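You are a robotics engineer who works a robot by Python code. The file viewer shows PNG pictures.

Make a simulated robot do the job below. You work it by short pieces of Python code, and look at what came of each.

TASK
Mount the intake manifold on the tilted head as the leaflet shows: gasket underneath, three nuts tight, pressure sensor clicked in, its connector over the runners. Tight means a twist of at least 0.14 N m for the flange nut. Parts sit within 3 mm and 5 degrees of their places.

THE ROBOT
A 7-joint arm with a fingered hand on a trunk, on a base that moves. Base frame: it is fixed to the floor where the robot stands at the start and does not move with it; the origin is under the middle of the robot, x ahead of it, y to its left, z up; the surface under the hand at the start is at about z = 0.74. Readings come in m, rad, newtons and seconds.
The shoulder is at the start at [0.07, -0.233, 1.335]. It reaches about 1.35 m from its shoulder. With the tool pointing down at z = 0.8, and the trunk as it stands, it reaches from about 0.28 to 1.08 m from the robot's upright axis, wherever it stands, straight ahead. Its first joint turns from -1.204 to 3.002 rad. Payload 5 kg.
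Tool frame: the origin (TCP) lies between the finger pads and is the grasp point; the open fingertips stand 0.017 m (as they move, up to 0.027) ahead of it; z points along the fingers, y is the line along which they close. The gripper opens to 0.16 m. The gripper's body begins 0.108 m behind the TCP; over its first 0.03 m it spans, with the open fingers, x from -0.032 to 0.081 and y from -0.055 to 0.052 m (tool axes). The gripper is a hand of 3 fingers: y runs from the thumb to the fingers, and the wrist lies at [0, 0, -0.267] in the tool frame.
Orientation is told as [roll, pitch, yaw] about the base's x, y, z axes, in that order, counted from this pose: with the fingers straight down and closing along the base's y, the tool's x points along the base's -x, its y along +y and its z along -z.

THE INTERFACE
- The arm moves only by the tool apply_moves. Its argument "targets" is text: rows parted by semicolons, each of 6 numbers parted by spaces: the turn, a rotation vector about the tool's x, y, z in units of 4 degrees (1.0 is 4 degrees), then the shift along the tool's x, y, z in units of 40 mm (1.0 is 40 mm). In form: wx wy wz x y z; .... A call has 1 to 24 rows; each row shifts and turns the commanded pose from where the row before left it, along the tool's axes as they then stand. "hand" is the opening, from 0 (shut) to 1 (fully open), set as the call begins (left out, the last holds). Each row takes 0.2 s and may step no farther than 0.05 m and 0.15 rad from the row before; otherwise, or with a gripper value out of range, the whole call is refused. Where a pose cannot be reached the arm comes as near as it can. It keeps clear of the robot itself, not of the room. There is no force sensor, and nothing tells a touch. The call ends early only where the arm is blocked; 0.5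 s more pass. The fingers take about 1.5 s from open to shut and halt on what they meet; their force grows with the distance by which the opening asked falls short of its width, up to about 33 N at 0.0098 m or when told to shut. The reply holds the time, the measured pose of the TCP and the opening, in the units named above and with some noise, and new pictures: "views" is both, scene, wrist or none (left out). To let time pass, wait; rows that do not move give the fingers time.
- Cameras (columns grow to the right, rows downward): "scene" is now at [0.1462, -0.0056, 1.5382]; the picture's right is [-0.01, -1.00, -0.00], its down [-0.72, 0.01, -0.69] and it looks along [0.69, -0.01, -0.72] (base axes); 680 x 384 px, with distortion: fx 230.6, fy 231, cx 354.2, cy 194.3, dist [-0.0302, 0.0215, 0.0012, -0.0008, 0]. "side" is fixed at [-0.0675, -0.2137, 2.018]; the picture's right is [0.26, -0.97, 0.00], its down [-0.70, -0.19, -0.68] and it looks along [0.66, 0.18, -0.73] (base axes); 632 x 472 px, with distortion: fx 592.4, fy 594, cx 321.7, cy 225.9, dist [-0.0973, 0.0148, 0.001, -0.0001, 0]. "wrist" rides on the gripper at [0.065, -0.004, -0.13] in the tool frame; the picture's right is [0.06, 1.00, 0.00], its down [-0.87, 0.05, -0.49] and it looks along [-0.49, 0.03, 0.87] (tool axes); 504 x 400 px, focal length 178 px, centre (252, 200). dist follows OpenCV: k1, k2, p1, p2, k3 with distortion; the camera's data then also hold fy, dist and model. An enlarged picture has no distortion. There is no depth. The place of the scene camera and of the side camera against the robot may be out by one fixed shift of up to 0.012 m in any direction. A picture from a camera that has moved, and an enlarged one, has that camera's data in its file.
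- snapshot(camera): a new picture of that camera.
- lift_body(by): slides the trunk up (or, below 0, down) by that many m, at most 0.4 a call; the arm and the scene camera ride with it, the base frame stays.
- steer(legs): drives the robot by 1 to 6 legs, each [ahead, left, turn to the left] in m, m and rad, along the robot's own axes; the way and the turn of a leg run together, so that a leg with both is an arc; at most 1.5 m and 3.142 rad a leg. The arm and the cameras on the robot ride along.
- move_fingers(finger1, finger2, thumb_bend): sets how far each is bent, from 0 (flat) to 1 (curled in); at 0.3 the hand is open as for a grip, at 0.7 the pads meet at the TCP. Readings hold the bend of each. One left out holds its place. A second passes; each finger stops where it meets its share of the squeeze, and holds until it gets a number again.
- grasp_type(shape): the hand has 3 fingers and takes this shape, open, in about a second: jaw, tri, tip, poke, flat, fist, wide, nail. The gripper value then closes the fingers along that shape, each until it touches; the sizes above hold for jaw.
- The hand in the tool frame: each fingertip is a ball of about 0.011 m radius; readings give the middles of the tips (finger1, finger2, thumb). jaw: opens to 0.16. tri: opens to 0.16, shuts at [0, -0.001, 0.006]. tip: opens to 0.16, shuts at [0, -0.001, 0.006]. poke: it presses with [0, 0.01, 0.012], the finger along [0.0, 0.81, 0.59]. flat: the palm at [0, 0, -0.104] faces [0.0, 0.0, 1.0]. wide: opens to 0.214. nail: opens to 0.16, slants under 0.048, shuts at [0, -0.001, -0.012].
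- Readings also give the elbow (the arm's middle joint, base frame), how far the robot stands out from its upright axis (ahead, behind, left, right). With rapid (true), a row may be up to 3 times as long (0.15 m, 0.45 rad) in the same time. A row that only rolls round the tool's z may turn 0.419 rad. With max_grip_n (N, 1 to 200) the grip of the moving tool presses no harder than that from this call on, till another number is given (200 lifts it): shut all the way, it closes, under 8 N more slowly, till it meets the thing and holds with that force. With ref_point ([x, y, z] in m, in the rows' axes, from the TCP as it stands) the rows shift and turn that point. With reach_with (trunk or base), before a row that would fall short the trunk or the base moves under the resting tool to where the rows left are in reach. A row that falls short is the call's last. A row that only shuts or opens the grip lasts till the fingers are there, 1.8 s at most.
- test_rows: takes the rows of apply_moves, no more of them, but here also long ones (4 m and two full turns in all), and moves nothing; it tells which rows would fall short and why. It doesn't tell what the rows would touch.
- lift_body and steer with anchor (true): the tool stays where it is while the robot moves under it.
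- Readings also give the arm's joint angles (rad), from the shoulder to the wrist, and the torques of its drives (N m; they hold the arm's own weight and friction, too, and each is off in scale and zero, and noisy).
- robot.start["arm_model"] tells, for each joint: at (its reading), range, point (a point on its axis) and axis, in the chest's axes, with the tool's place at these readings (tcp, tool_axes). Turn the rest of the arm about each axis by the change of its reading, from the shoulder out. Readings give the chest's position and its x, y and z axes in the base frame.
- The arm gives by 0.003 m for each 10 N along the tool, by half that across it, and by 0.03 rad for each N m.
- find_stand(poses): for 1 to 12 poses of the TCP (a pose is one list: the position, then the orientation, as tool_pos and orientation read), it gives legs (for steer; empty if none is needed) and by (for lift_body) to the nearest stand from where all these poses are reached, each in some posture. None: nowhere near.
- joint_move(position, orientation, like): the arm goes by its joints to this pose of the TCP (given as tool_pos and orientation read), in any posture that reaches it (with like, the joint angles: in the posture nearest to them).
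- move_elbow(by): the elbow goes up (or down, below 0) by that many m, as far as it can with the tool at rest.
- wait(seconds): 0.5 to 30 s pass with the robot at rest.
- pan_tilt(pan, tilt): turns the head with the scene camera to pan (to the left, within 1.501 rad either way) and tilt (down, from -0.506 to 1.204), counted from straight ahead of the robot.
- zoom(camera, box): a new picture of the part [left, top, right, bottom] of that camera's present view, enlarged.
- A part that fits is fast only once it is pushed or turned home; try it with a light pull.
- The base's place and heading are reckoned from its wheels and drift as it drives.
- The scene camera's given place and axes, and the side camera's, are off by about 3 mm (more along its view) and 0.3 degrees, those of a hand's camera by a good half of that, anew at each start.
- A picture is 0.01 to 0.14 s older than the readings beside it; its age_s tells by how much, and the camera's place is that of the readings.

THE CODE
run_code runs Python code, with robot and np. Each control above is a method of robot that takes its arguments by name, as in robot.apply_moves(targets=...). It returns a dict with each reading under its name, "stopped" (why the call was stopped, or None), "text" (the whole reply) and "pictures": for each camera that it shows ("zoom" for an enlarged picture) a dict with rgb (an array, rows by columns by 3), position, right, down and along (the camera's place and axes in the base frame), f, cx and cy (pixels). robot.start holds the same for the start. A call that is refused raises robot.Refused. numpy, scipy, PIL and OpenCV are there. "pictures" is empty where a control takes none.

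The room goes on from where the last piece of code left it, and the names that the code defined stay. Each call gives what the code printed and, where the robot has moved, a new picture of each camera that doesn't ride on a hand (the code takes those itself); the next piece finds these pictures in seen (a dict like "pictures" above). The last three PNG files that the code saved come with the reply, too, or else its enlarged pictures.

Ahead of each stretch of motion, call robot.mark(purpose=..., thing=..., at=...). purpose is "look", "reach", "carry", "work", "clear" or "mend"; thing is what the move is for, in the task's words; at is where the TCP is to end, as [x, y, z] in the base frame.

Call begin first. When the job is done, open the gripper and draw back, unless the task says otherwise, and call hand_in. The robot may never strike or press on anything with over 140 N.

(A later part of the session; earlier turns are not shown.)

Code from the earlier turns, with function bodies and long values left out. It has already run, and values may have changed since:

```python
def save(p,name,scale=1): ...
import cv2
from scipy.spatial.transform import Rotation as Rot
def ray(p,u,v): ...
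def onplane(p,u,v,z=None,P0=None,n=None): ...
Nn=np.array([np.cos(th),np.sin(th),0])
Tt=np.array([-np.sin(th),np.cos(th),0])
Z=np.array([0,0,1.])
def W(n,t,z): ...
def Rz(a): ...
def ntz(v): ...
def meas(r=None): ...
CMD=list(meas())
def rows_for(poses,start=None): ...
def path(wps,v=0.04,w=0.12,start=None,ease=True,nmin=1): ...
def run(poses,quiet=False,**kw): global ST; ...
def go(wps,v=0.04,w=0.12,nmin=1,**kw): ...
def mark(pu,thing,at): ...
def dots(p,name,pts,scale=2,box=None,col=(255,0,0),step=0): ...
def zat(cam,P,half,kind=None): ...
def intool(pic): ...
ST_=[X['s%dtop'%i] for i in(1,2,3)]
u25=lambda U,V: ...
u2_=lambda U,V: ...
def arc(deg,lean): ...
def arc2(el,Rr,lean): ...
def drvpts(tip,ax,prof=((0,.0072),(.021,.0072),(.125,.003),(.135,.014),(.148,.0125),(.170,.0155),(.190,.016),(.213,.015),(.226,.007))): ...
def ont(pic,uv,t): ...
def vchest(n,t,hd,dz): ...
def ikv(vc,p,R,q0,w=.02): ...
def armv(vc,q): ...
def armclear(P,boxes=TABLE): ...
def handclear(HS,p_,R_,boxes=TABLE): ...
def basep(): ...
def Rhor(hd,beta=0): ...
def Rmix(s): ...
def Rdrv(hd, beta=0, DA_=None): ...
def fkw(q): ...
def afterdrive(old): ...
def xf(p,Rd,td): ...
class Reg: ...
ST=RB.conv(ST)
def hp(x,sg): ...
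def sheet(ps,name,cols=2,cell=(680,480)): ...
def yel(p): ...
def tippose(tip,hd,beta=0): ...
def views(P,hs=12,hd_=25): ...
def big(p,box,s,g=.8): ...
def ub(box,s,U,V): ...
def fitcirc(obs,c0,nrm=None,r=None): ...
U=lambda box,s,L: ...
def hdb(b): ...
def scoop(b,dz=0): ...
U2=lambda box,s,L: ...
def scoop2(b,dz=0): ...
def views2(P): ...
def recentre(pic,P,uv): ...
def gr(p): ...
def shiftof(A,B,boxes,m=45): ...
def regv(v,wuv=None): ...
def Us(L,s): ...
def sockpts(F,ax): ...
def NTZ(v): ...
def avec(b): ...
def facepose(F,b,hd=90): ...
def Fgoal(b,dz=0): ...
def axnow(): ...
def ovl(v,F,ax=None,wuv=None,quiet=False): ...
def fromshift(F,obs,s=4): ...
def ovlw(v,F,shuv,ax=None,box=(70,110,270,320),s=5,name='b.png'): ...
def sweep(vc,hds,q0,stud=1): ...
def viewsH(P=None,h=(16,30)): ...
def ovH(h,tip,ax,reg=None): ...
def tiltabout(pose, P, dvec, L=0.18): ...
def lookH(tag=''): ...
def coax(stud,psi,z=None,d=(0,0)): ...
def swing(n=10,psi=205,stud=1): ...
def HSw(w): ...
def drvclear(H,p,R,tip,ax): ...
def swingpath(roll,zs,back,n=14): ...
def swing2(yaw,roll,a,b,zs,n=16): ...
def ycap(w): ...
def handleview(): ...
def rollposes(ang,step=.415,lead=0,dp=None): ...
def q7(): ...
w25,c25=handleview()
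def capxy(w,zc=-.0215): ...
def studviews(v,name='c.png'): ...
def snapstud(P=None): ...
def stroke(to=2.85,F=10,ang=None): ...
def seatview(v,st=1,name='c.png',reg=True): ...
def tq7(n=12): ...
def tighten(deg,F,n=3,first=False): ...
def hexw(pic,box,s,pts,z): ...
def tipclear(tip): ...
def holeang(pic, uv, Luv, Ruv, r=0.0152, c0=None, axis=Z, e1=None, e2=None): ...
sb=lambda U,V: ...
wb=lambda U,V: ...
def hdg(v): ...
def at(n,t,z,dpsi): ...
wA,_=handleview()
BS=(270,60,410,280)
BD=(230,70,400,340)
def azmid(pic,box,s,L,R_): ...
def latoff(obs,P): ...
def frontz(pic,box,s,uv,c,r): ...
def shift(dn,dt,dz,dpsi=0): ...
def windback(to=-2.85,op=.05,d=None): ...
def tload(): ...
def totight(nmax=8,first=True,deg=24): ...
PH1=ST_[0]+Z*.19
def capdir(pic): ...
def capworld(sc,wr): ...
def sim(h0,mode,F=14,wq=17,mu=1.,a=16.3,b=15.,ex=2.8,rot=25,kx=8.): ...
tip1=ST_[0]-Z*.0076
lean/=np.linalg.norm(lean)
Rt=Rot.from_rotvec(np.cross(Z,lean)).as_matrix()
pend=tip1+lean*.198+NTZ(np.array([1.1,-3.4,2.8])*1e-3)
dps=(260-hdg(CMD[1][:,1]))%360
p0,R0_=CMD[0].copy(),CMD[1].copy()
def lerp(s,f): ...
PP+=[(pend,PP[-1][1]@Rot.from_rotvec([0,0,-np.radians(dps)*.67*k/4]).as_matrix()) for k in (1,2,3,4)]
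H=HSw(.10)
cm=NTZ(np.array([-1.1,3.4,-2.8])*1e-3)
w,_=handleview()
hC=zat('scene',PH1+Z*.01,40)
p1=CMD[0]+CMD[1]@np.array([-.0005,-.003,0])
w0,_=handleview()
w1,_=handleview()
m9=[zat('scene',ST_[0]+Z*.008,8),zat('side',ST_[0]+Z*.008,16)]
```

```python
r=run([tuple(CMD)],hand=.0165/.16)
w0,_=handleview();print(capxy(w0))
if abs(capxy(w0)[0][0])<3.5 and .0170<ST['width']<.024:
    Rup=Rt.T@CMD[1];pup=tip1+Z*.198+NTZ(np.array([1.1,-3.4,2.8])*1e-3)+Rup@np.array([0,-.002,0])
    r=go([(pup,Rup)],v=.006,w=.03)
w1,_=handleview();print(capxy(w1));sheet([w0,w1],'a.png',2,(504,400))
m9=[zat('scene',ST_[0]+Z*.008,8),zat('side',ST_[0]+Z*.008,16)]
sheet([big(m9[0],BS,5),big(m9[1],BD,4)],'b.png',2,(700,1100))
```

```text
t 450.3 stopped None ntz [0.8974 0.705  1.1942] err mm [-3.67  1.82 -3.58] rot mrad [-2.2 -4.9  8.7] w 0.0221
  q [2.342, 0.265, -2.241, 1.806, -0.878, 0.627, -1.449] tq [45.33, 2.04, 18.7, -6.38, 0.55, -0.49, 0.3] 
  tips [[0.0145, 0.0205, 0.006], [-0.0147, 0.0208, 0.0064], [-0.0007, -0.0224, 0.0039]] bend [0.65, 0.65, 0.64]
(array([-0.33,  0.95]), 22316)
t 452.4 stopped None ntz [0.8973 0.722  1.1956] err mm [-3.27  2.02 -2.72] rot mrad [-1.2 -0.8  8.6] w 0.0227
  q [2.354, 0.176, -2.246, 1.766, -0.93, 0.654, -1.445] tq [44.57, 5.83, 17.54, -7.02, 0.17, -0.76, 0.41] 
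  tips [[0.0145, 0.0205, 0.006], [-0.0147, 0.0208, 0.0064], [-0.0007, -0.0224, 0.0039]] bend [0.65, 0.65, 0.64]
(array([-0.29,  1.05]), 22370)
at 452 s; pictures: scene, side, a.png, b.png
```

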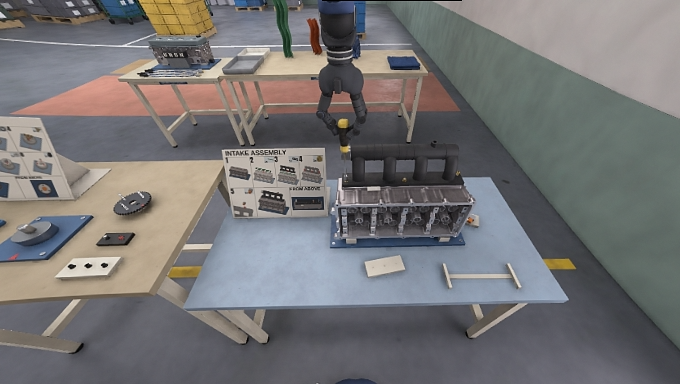

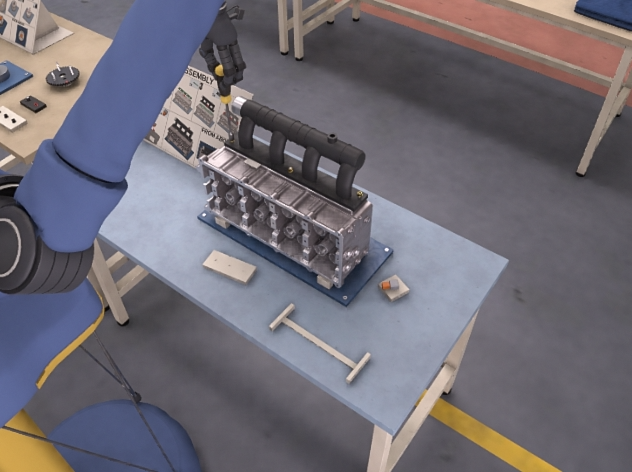

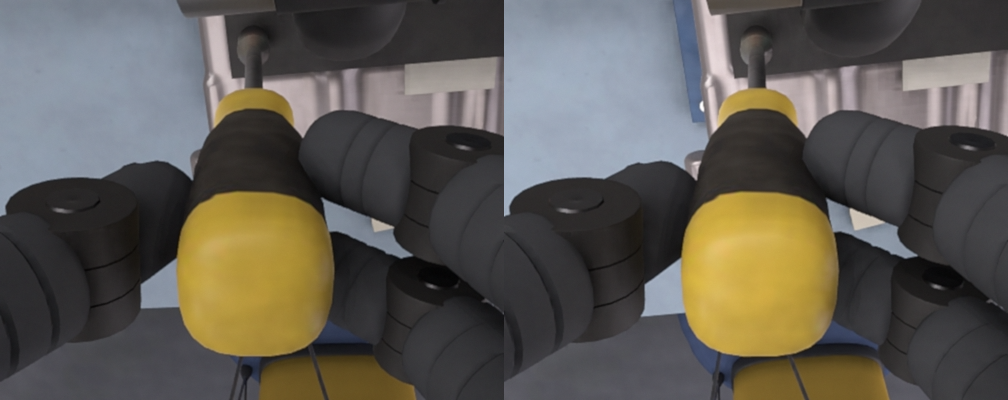

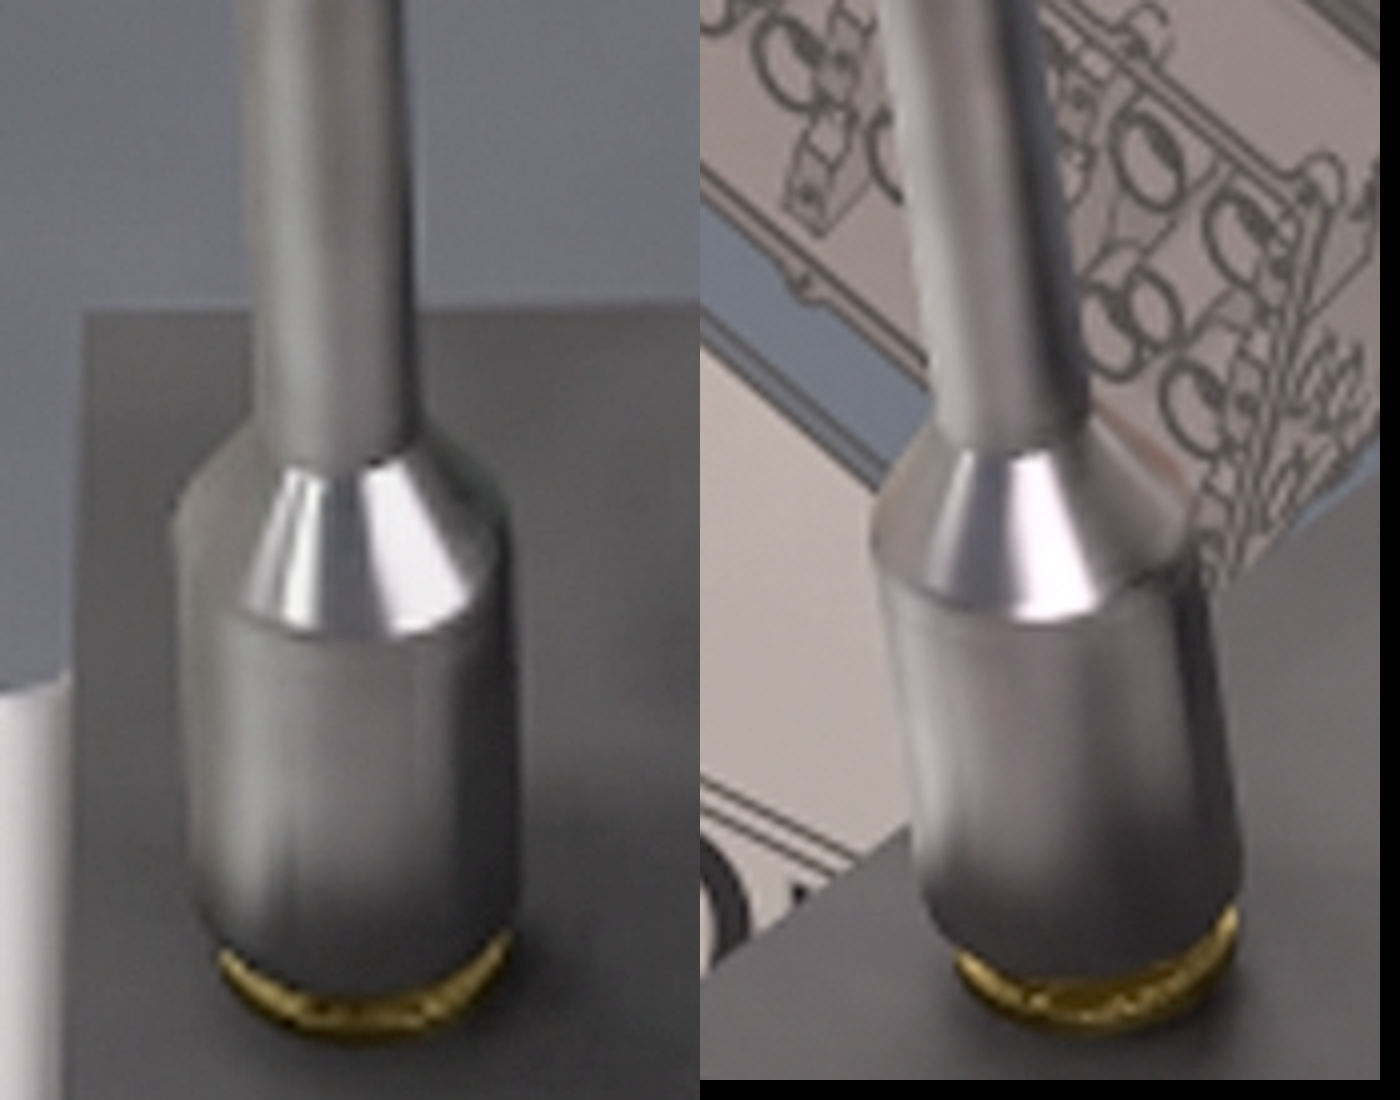

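```python
def capang(w,zc=-.0215):
    b=ycap(w)[0];m=b[2].astype('uint8');cs,_=cv2.findContours(m,cv2.RETR_EXTERNAL,cv2.CHAIN_APPROX_NONE);h=cv2.convexHull(np.vstack(cs));M=np.zeros_like(m);cv2.fillConvexPoly(M,h,1)
    c=cv2.findContours(M,cv2.RETR_EXTERNAL,cv2.CHAIN_APPROX_NONE)[0][0][:,0].astype(float);t=intool(w)
    P=np.array([(lambda o,d:(o+d*((zc-o[2])/d[2]))[:2])(*ray(t,*uv)) for uv in c[::2]]);P-=P.mean(0);a=np.arctan2(P[:,1],P[:,0]);r_=np.hypot(*P.T)
    A=np.c_[np.ones_like(a),*[f(k*a) for k in (1,2,3,4) for f in (np.cos,np.sin)]];x=np.linalg.lstsq(A,r_,rcond=None)[0]
    return round((np.degrees(np.arctan2(-x[8],-x[7]))/4),1)
def tstep(deg,pre=None):
    P=rollposes(np.radians(deg),step=np.radians(deg)/2+1e-6,dp=None if pre is None else pre)
    if pre is not None: P=[(CMD[0]+pre,CMD[1].copy())]+P
    r=run(P,quiet=True);w,_=handleview();a,b=tload();c=capxy(w)[0]
    print('  t %.1f q7 %.3f w %.4f cap %s ang %.1f load %.2f %.2f'%(ST['clock'],q7(),ST['width'],c,capang(w),a,b),r['stopped'],ST['joint torques'][4:6]);return w,c,(2*a+b)/3
def tightloop(w1,nmax,deg=10,pre=None,goal=.33):
    c0=capxy(w1)[0];ws=[w1];print('start',c0,capang(w1))
    for k in range(nmax):
        w,c,T=tstep(deg,pre if k==0 else None);ws.append(w)
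        if np.linalg.norm(c-c0)>2.5: print('handle shifts');break
        if T>goal or q7()>2.6: break
    sheet([big(x,(110,100,400,370),1,1) for x in ws],'a.png',5,(290,270));return ws
mark('work','tighten the left flange nut',shift(0,0,-1.5)[0])
ws=tightloop(w1,4,10,pre=-Z*.0015)
```

```text
start [-0.29  1.05] -2.5
  t 453.4 q7 -1.285 w 0.0228 cap [0.09 1.2 ] ang -6.2 load 0.06 0.04 None [-0.18, -0.49]
  t 454.1 q7 -1.126 w 0.0228 cap [0.43 1.36] ang -11.1 load 0.51 0.36 None [-0.07, -0.39]
at 454 s; pictures: scene, side, a.png
```

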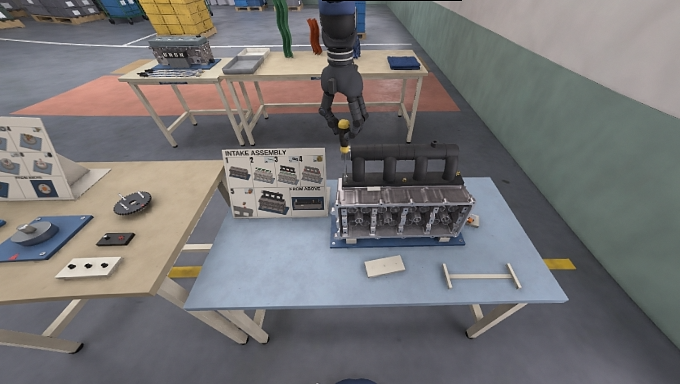

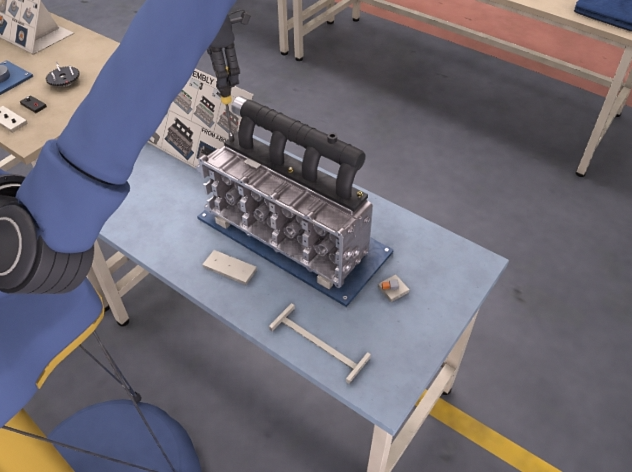

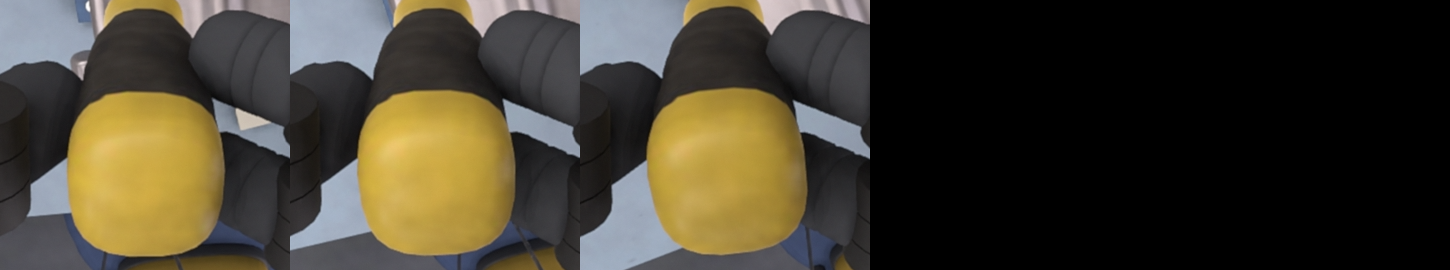

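```python
w,c,T=tstep(5)
hD=zat('scene',PH1+Z*.02,16);save(hD,'a.png',1.5);save(w,'b.png',2)
```

```text
t 455.0 q7 -1.044 w 0.0229 cap [0.47 1.53] ang -12.8 load 0.36 0.30 None [-0.43, -0.22]
at 455 s; pictures: scene, side, a.png, b.png
```

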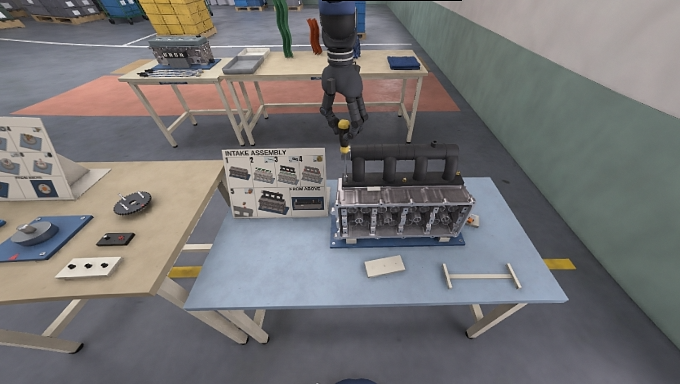

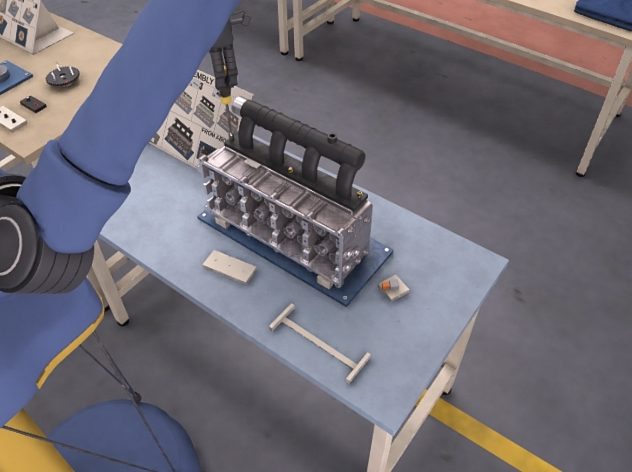

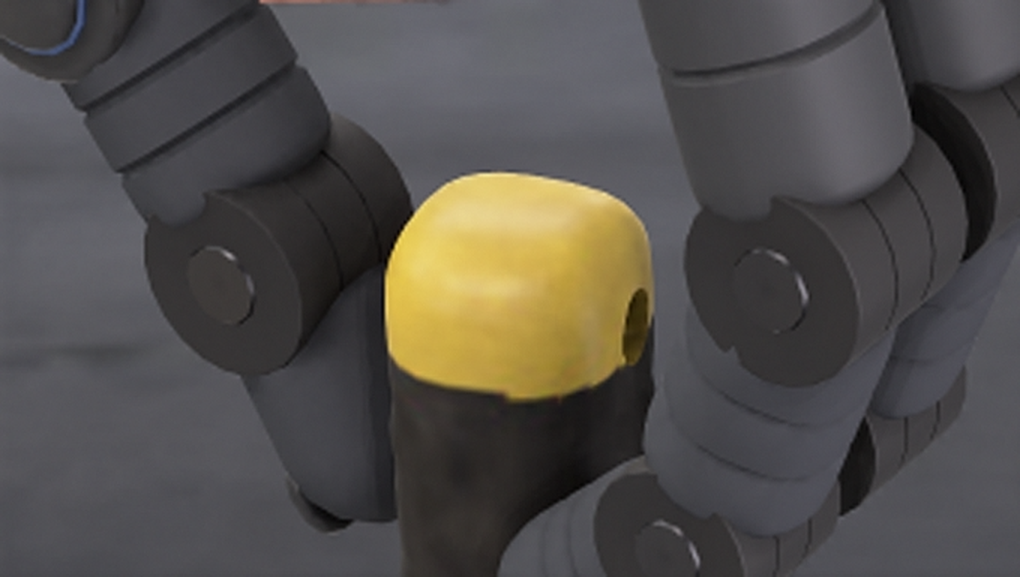

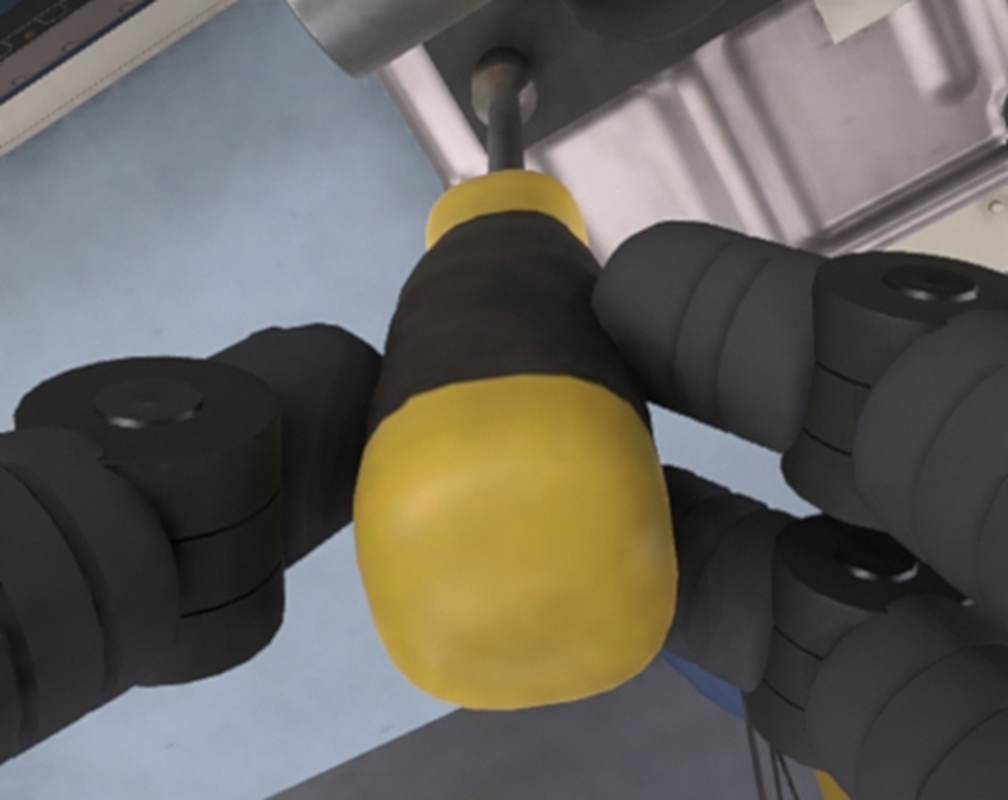

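```python
pc=CMD[0].copy();Rc=Rz(np.radians(9))@CMD[1];s1=ntz(ST_[0]);s3=ntz(ST_[2]);off1=ntz(pc)-s1;print(off1,hdg(Rc[:,0]))
def at(n,t,z,dpsi,e=(0,0)): return (W(n+off1[0]+e[0]*1e-3,t+off1[1]+e[1]*1e-3,z-.998+ntz(pc)[2]),Rz(np.radians(dpsi))@Rc)
up=[at(s1[0],s1[1],.998,-4),at(s1[0],s1[1],.998,0)]+[at(s1[0],s1[1],z,0) for z in (1.000,1.004,1.010)]
e=(-1.5,1)
rest=path([at(.894,.7214,1.020,1),at(.869,.70,1.024,3),at(.864,.60,1.024,10),at(.864,.42,1.024,20,e),at(.872,.338,1.024,26,e),at(.897,.307,1.024,29,e),at(.918,.312,1.022,30,e),at(s3[0],s3[1],1.019,30,e)],v=.036,w=.12,start=up[-1])
print(len(rest),[tipclear(p-pc+ST_[0]-Z*.007) for p,_ in rest])
mark('carry','nut driver to the right flange nut',rest[-1][0])
r=run(up+rest)
wB,_=handleview();print(capxy(wB),capang(wB))
n1b=[zat('scene',ST_[0],6),zat('side',ST_[0],12)];k1=[zat('scene',ST_[2]+Z*.008,8),zat('side',ST_[2]+Z*.008,16)]
sheet(n1b+k1,'b.png',2,(680,472));save(wB,'a.png',2)
```

```text
[ 0.0014 -0.0014  0.1917] -26.000000000000004
15 [19, 26, 30, 46, 29, 29, 44, 34, 29, 40, 32, 23, 22, 16, 8]
t 460.0 stopped None ntz [0.9221 0.3221 1.2145] err mm [-0.85  3.71 -3.32] rot mrad [-2.6 -5.2  6.2] w 0.0226
  q [2.433, 0.688, -2.433, 1.744, -1.23, 0.565, -2.353] tq [41.76, -16.57, 20.52, -4.59, 0.24, -0.61, 0.48] 
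  tips [[0.0145, 0.0205, 0.006], [-0.0151, 0.0202, 0.0061], [-0.0007, -0.0224, 0.0039]] bend [0.65, 0.66, 0.64]
(array([0.83, 1.55]), 22642) -11.0
at 460 s; pictures: scene, side, b.png, a.png
```

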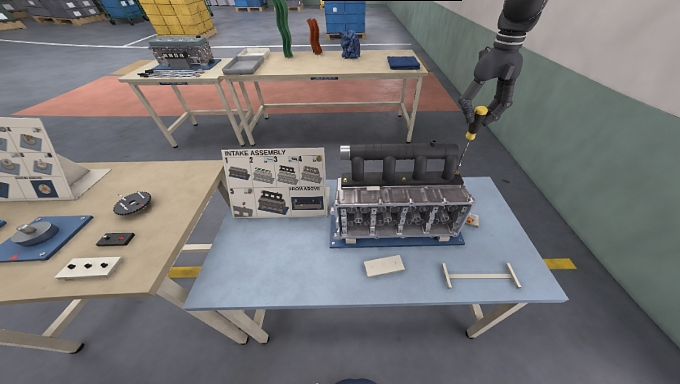

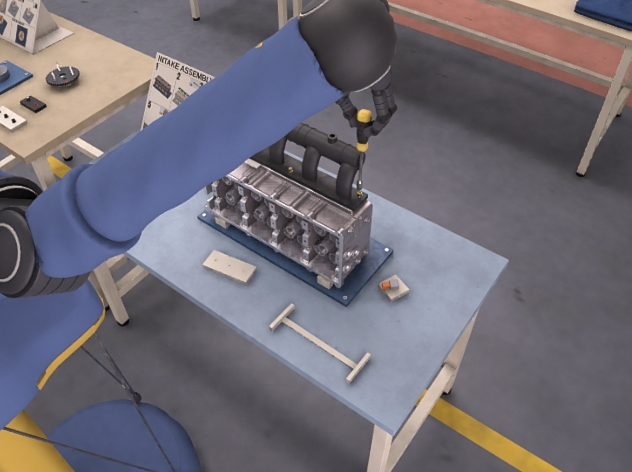

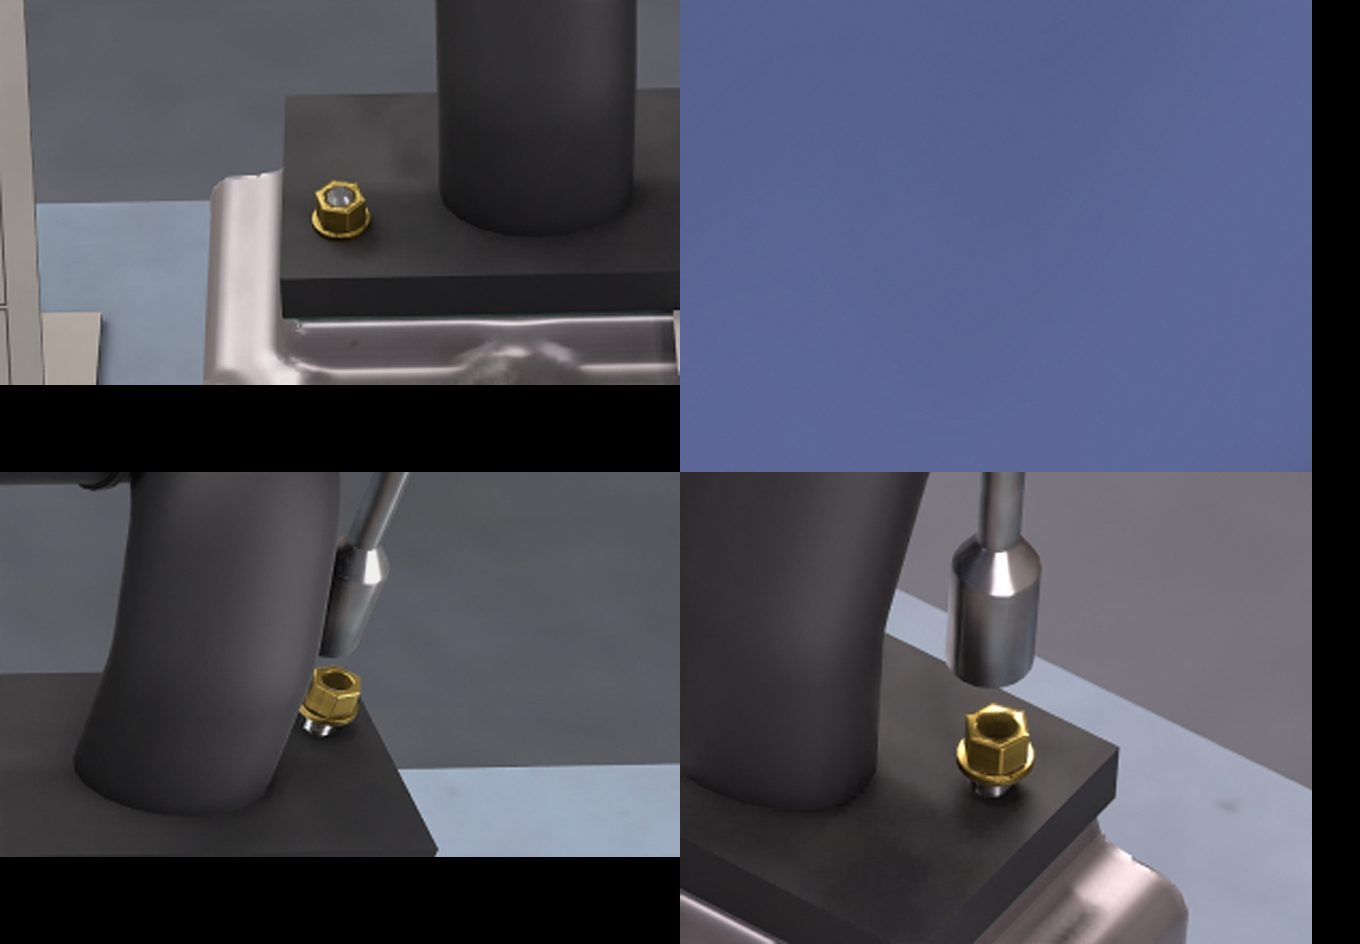

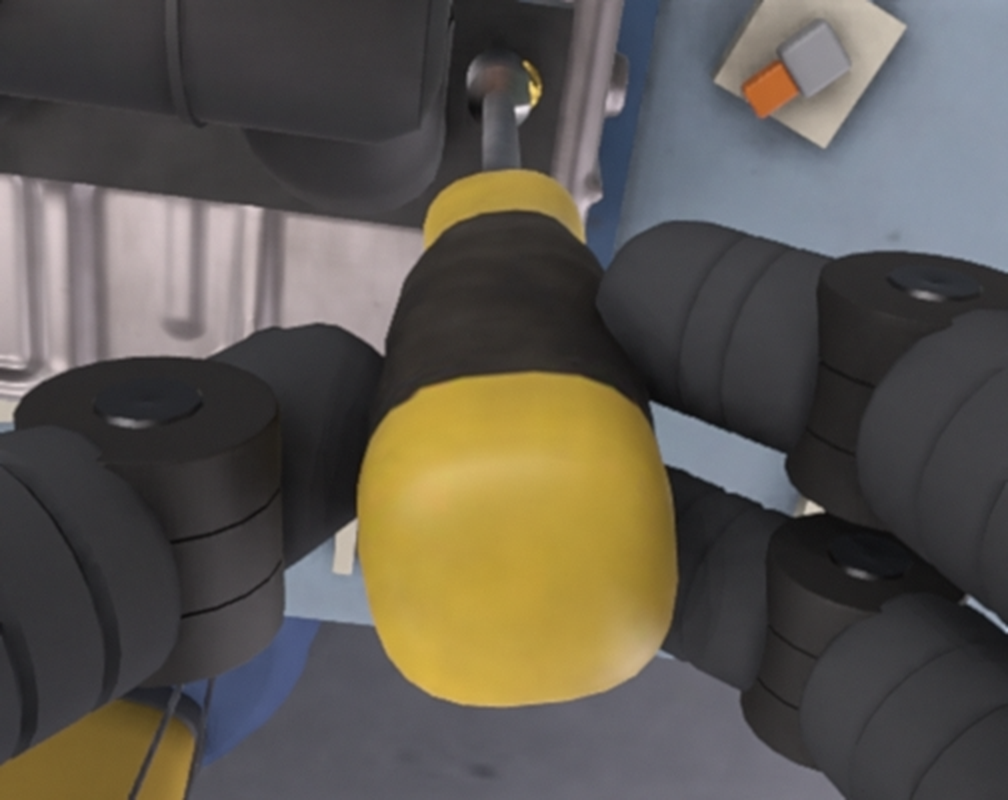

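```python
BS3=(275,60,415,280);BD3=(230,60,400,340)
sheet([big(k1[0],BS3,5),big(k1[1],BD3,4)],'a.png',2,(700,1120))
PH3=ST_[2]+Z*.23
hE=[zat('scene',PH3,12),zat('side',PH3,22)];sheet([big(hE[0],(200,60,480,330),3,1),big(hE[1],(170,90,460,380),3,1)],'b.png',2,(870,870))
big(n1b[0],(290,160,390,260),7).save('c.png')
print(holeang(intool(wB),(0,0),(0,0),(0,0),c0=np.zeros(3),e1=np.array([1.,0,0]),e2=np.array([0,1.,0])) if False else '')
print('capang check: nut2 release',capang(w25),capang(wA),'hole 20.6..21.8 in wA/wB(old)')
```

```text
capang check: nut2 release 22.0 22.4 hole 20.6..21.8 in wA/wB(old)
at 460 s; pictures: a.png, b.png, c.png
```

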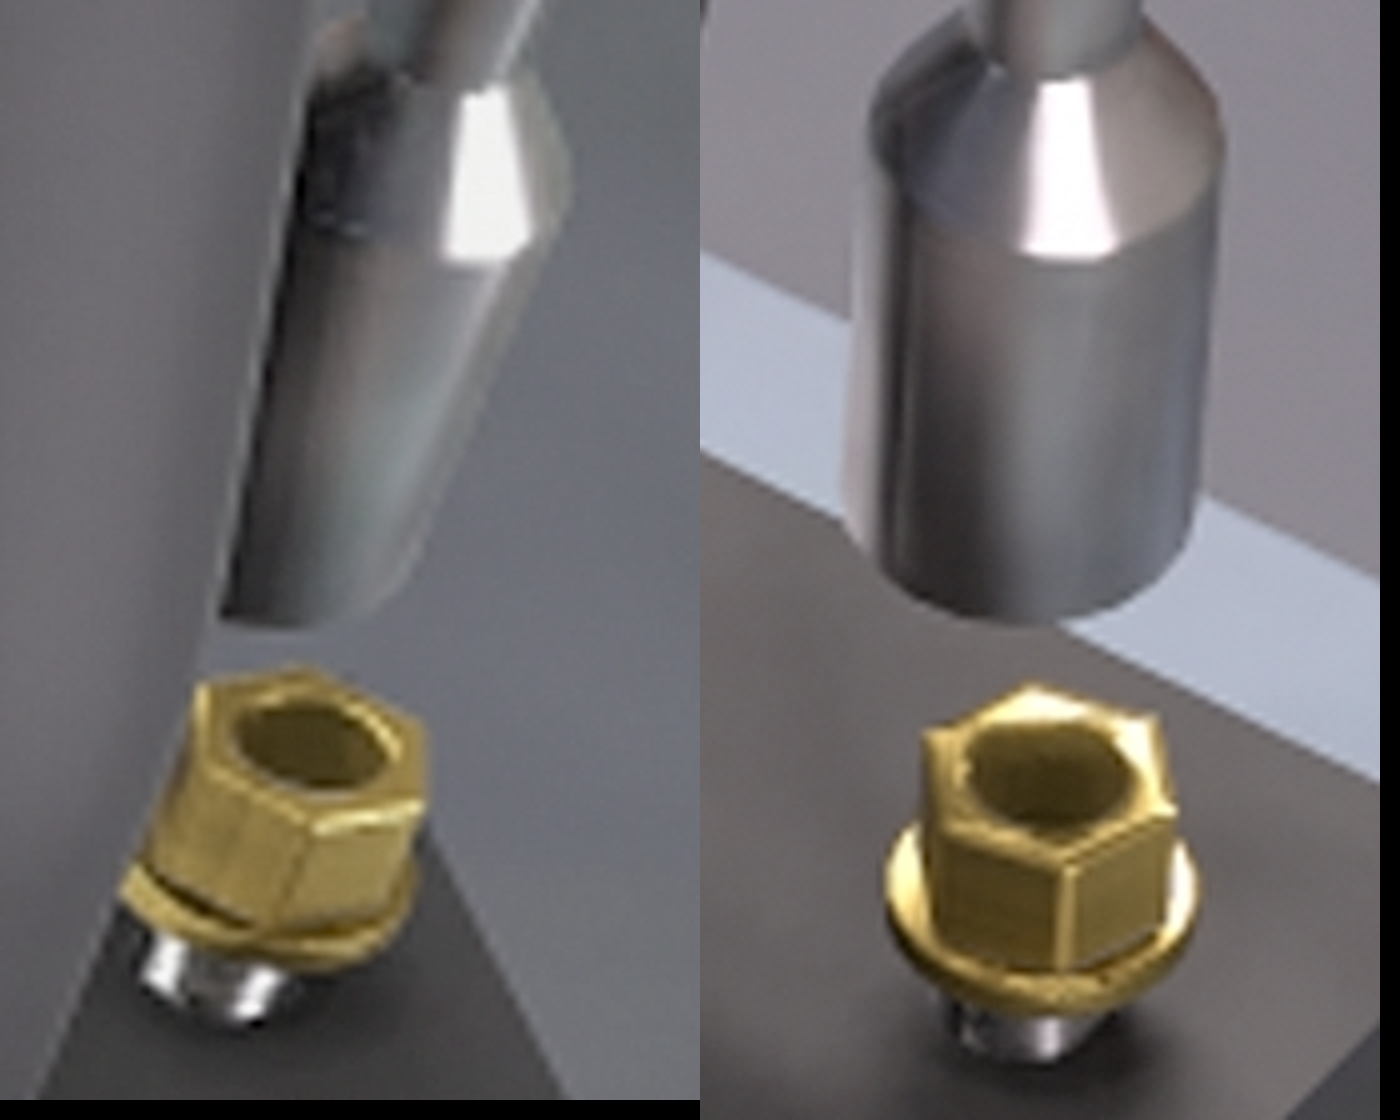

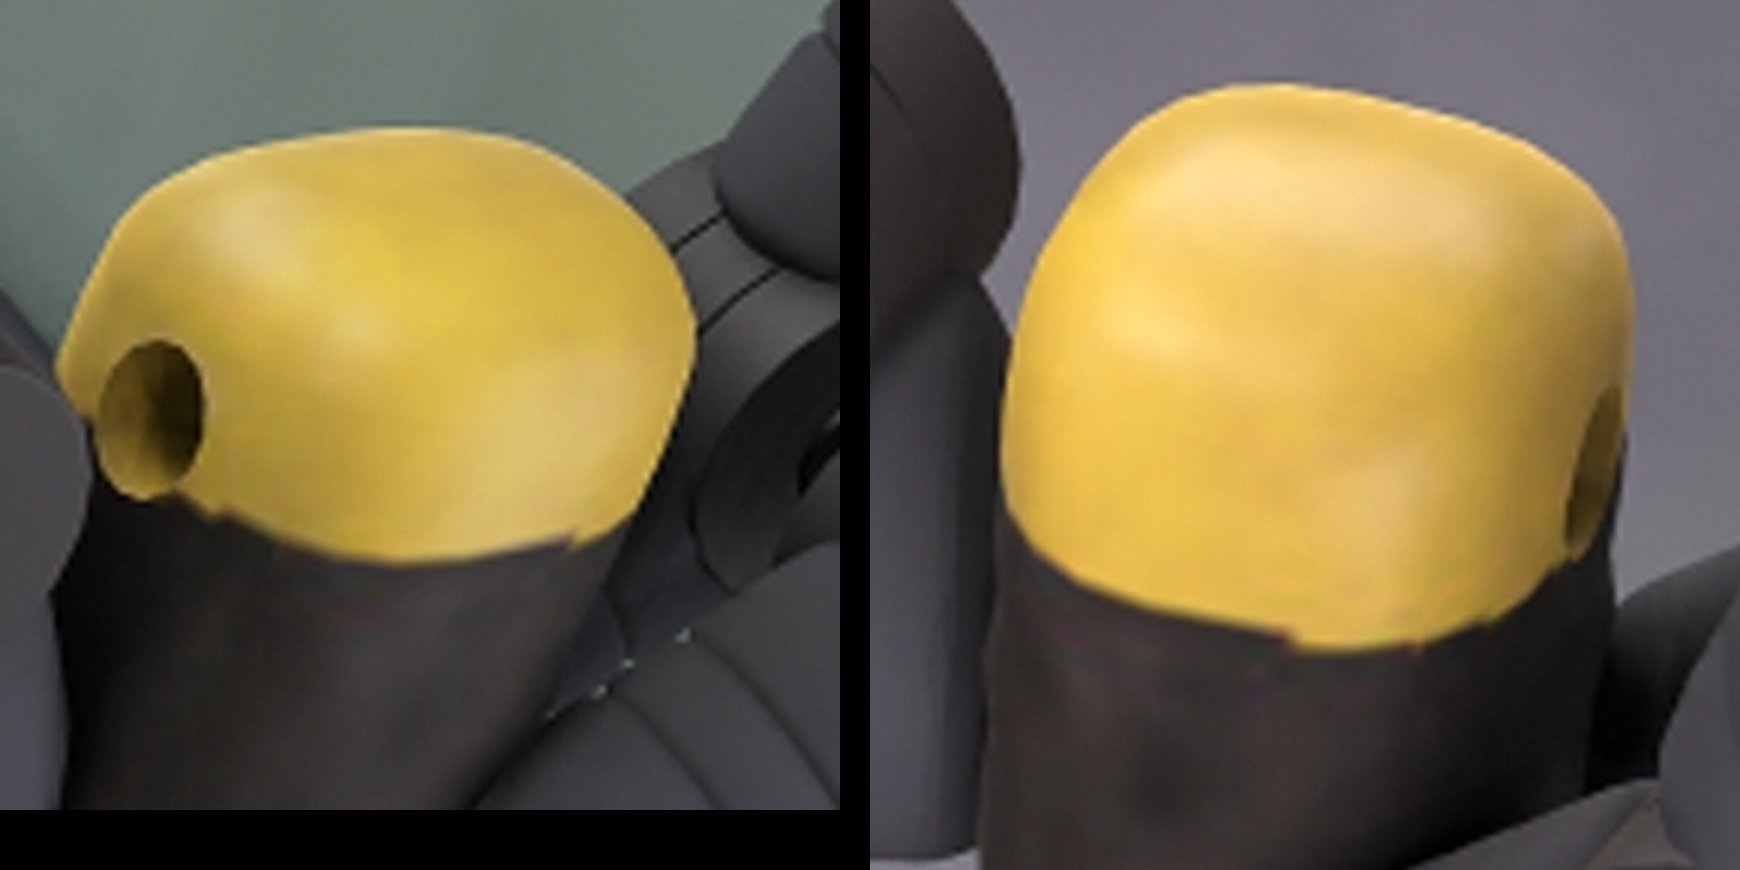

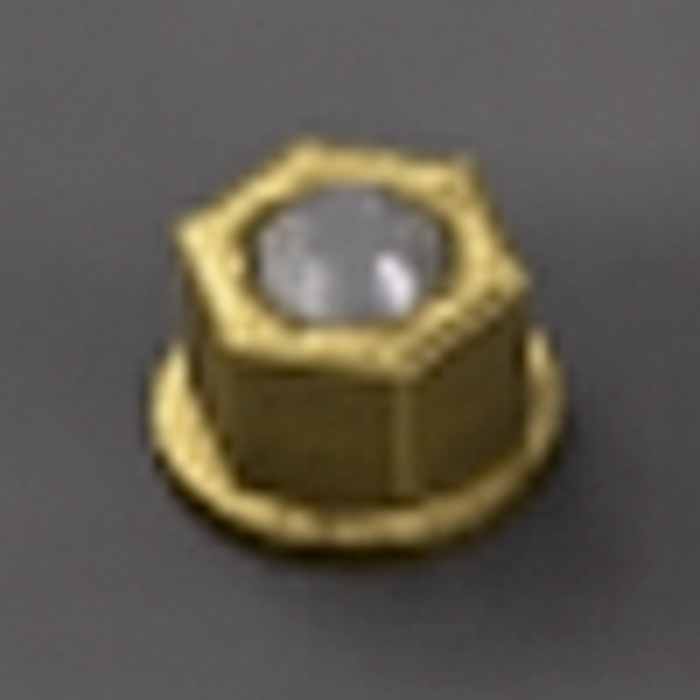

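```python
def az(pic,box,s,uv): d=ray(pic,*ub(box,s,*uv))[1];return np.arctan2(d@Tt,d@Nn)
def latoff3(k,sR,nR,sock,nut):
    P=ST_[2];d=P-np.array(k[0]['position']);D=np.hypot(d@Nn,d@Tt);a1,a0=az(k[0],BS3,5,sR),az(k[0],BS3,5,nR)
    A=[[-np.sin(a0),np.cos(a0)]];b=[(a1-a0)*D*1e3+(7.4-6.6)]
    a1,w1=azmid(k[1],BD3,4,*sock);a0,w0=azmid(k[1],BD3,4,*nut);d=P-np.array(k[1]['position']);D=np.hypot(d@Nn,d@Tt)
    A.append([-np.sin(a0),np.cos(a0)]);b.append((a1-a0)*D*1e3);print(np.round(b,2),w1*D*1e3,w0*D*1e3);return np.linalg.solve(A,b)
d=latoff3(k1,(424,555),(414,900),[(140,500),(497,518)],[(186,885),(499,890)]);print(d)
cS=ST_[2]+NTZ(np.r_[d,0]*1e-3)
print('socket end z',frontz(k1[1],BD3,4,(315,628),cS,.0074),'flange bottom',frontz(k1[1],BD3,4,(340,1017),ST_[2],.0064))
print('n1',hexw(n1b[0],(290,160),7,[(178,228),(307,140),(468,157),(527,285),(402,372),(218,355)],1.003))
print('socket angle',(hdg(meas()[1][:,0])-(90+capang(wB)-.5))%60)
for zh in (1.2325,1.235,1.2375):
    a=onplane(hE[0],*ub((200,60),3,150,418),z=zh);b=onplane(hE[1],*ub((170,90),3,725,472),z=zh);print(zh,round(hdg(a-b)%60,1),np.linalg.norm(a-b).round(4))
```

```text
[6.07 2.  ] 14.8573948537108 13.138059694653153
[3.9223 4.708 ]
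socket end z 1.018921847699274 flange bottom 1.0011545916556228
n1 (array([0.9   , 0.7215, 1.003 ]), np.float64(16.5), array([5.7, 5.7, 5.9, 5.8, 5.8, 6.2]))
socket angle 45.85763925886228
1.2325 43.4 0.0263
1.235 45.1 0.0313
1.2375 46.3 0.0363
at 460 s; pictures: none, as the robot has not moved
```

```python
r=run([shift(-1.8,-2.1,-2,-2),shift(-3.2,-3.7,-4.5,-3.6),shift(-3.3,-3.8,-6.5,-3.6)])
k2=[zat('scene',ST_[2]+Z*.008,8),zat('side',ST_[2]+Z*.008,16)]
sheet([big(k2[0],BS3,5),big(k2[1],BD3,4)],'a.png',2,(700,1120))
```

```text
t 461.5 stopped None ntz [0.9197 0.3178 1.2096] err mm [ 0.03  3.27 -1.72] rot mrad [-2.  -3.  13.1] w 0.0226
  q [2.428, 0.705, -2.431, 1.752, -1.234, 0.555, -2.299] tq [41.22, -17.36, 20.83, -4.2, 0.3, -0.43, 0.45] 
  tips [[0.0145, 0.0205, 0.006], [-0.0151, 0.0202, 0.0061], [-0.0007, -0.0224, 0.0039]] bend [0.65, 0.66, 0.64]
at 462 s; pictures: scene, side, a.png
```

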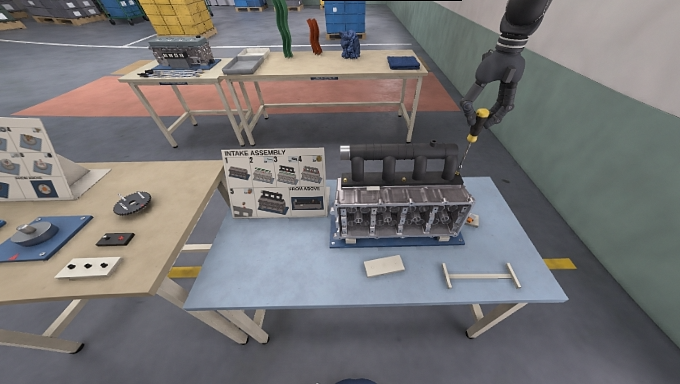

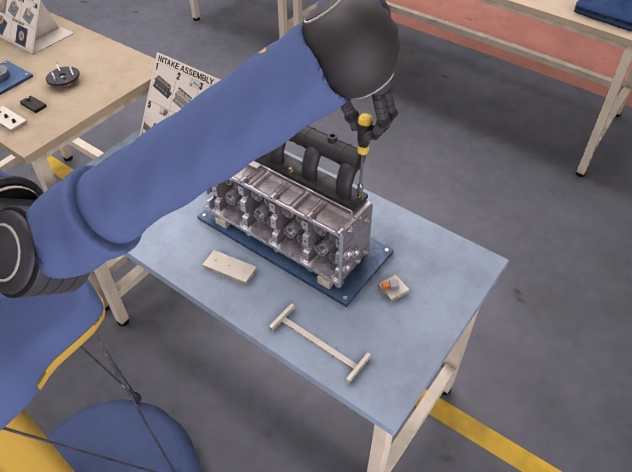

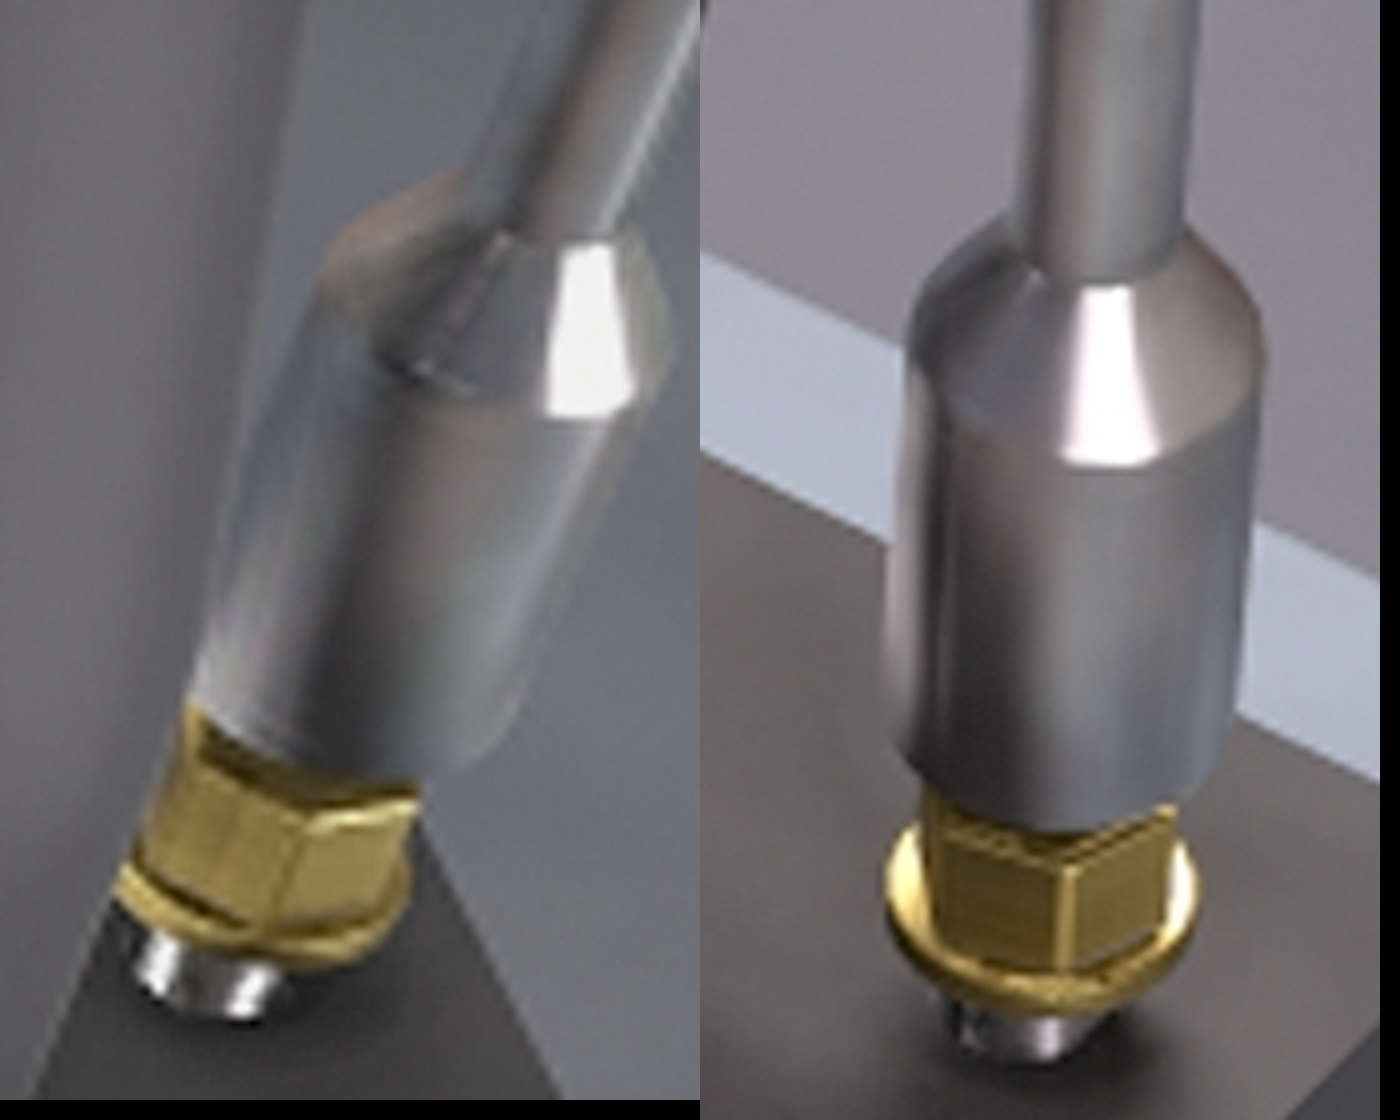

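```python
d=latoff3(k2,(522,705),(408,900),[(181,700),(537,720)],[(186,885),(499,890)]);print(d)
cS=ST_[2]+NTZ(np.r_[d,0]*1e-3)
print('socket end z',frontz(k2[1],BD3,4,(352,834),cS,.0074),'flange bottom',frontz(k2[1],BD3,4,(340,1017),ST_[2],.0064))
```

```text
[-0.41 -0.22] 14.903514796664094 13.138059694653153
[-0.1908 -0.3682]
socket end z 1.0130788194660065 flange bottom 1.0011545916556228
at 462 s; pictures: none, as the robot has not moved
```

```python
mark('work','seat the socket on the right flange nut',shift(0,0,-9)[0])
r=run([shift(.1,.2,-2),shift(.1,.2,-3.6),shift(.1,.2,-5),shift(.1,.2,-6.3)])
k3=[zat('scene',ST_[2]+Z*.008,8),zat('side',ST_[2]+Z*.008,16)]
sheet([big(k3[0],BS3,5),big(k3[1],BD3,4)],'a.png',2,(700,1120));print(capxy(handleview()[0]))
```

```text
t 462.6 stopped None ntz [0.9211 0.318  1.2035] err mm [ 1.35  3.21 -1.52] rot mrad [-2.  -3.  13.1] w 0.0226
  q [2.419, 0.705, -2.429, 1.754, -1.229, 0.548, -2.295] tq [40.4, -17.55, 20.87, -5.48, 0.37, -0.66, 0.42] 
  tips [[0.0145, 0.0205, 0.006], [-0.0151, 0.0202, 0.0061], [-0.0007, -0.0224, 0.0039]] bend [0.65, 0.66, 0.64]
(array([0.91, 1.57]), 22716)
at 463 s; pictures: scene, side, a.png
```

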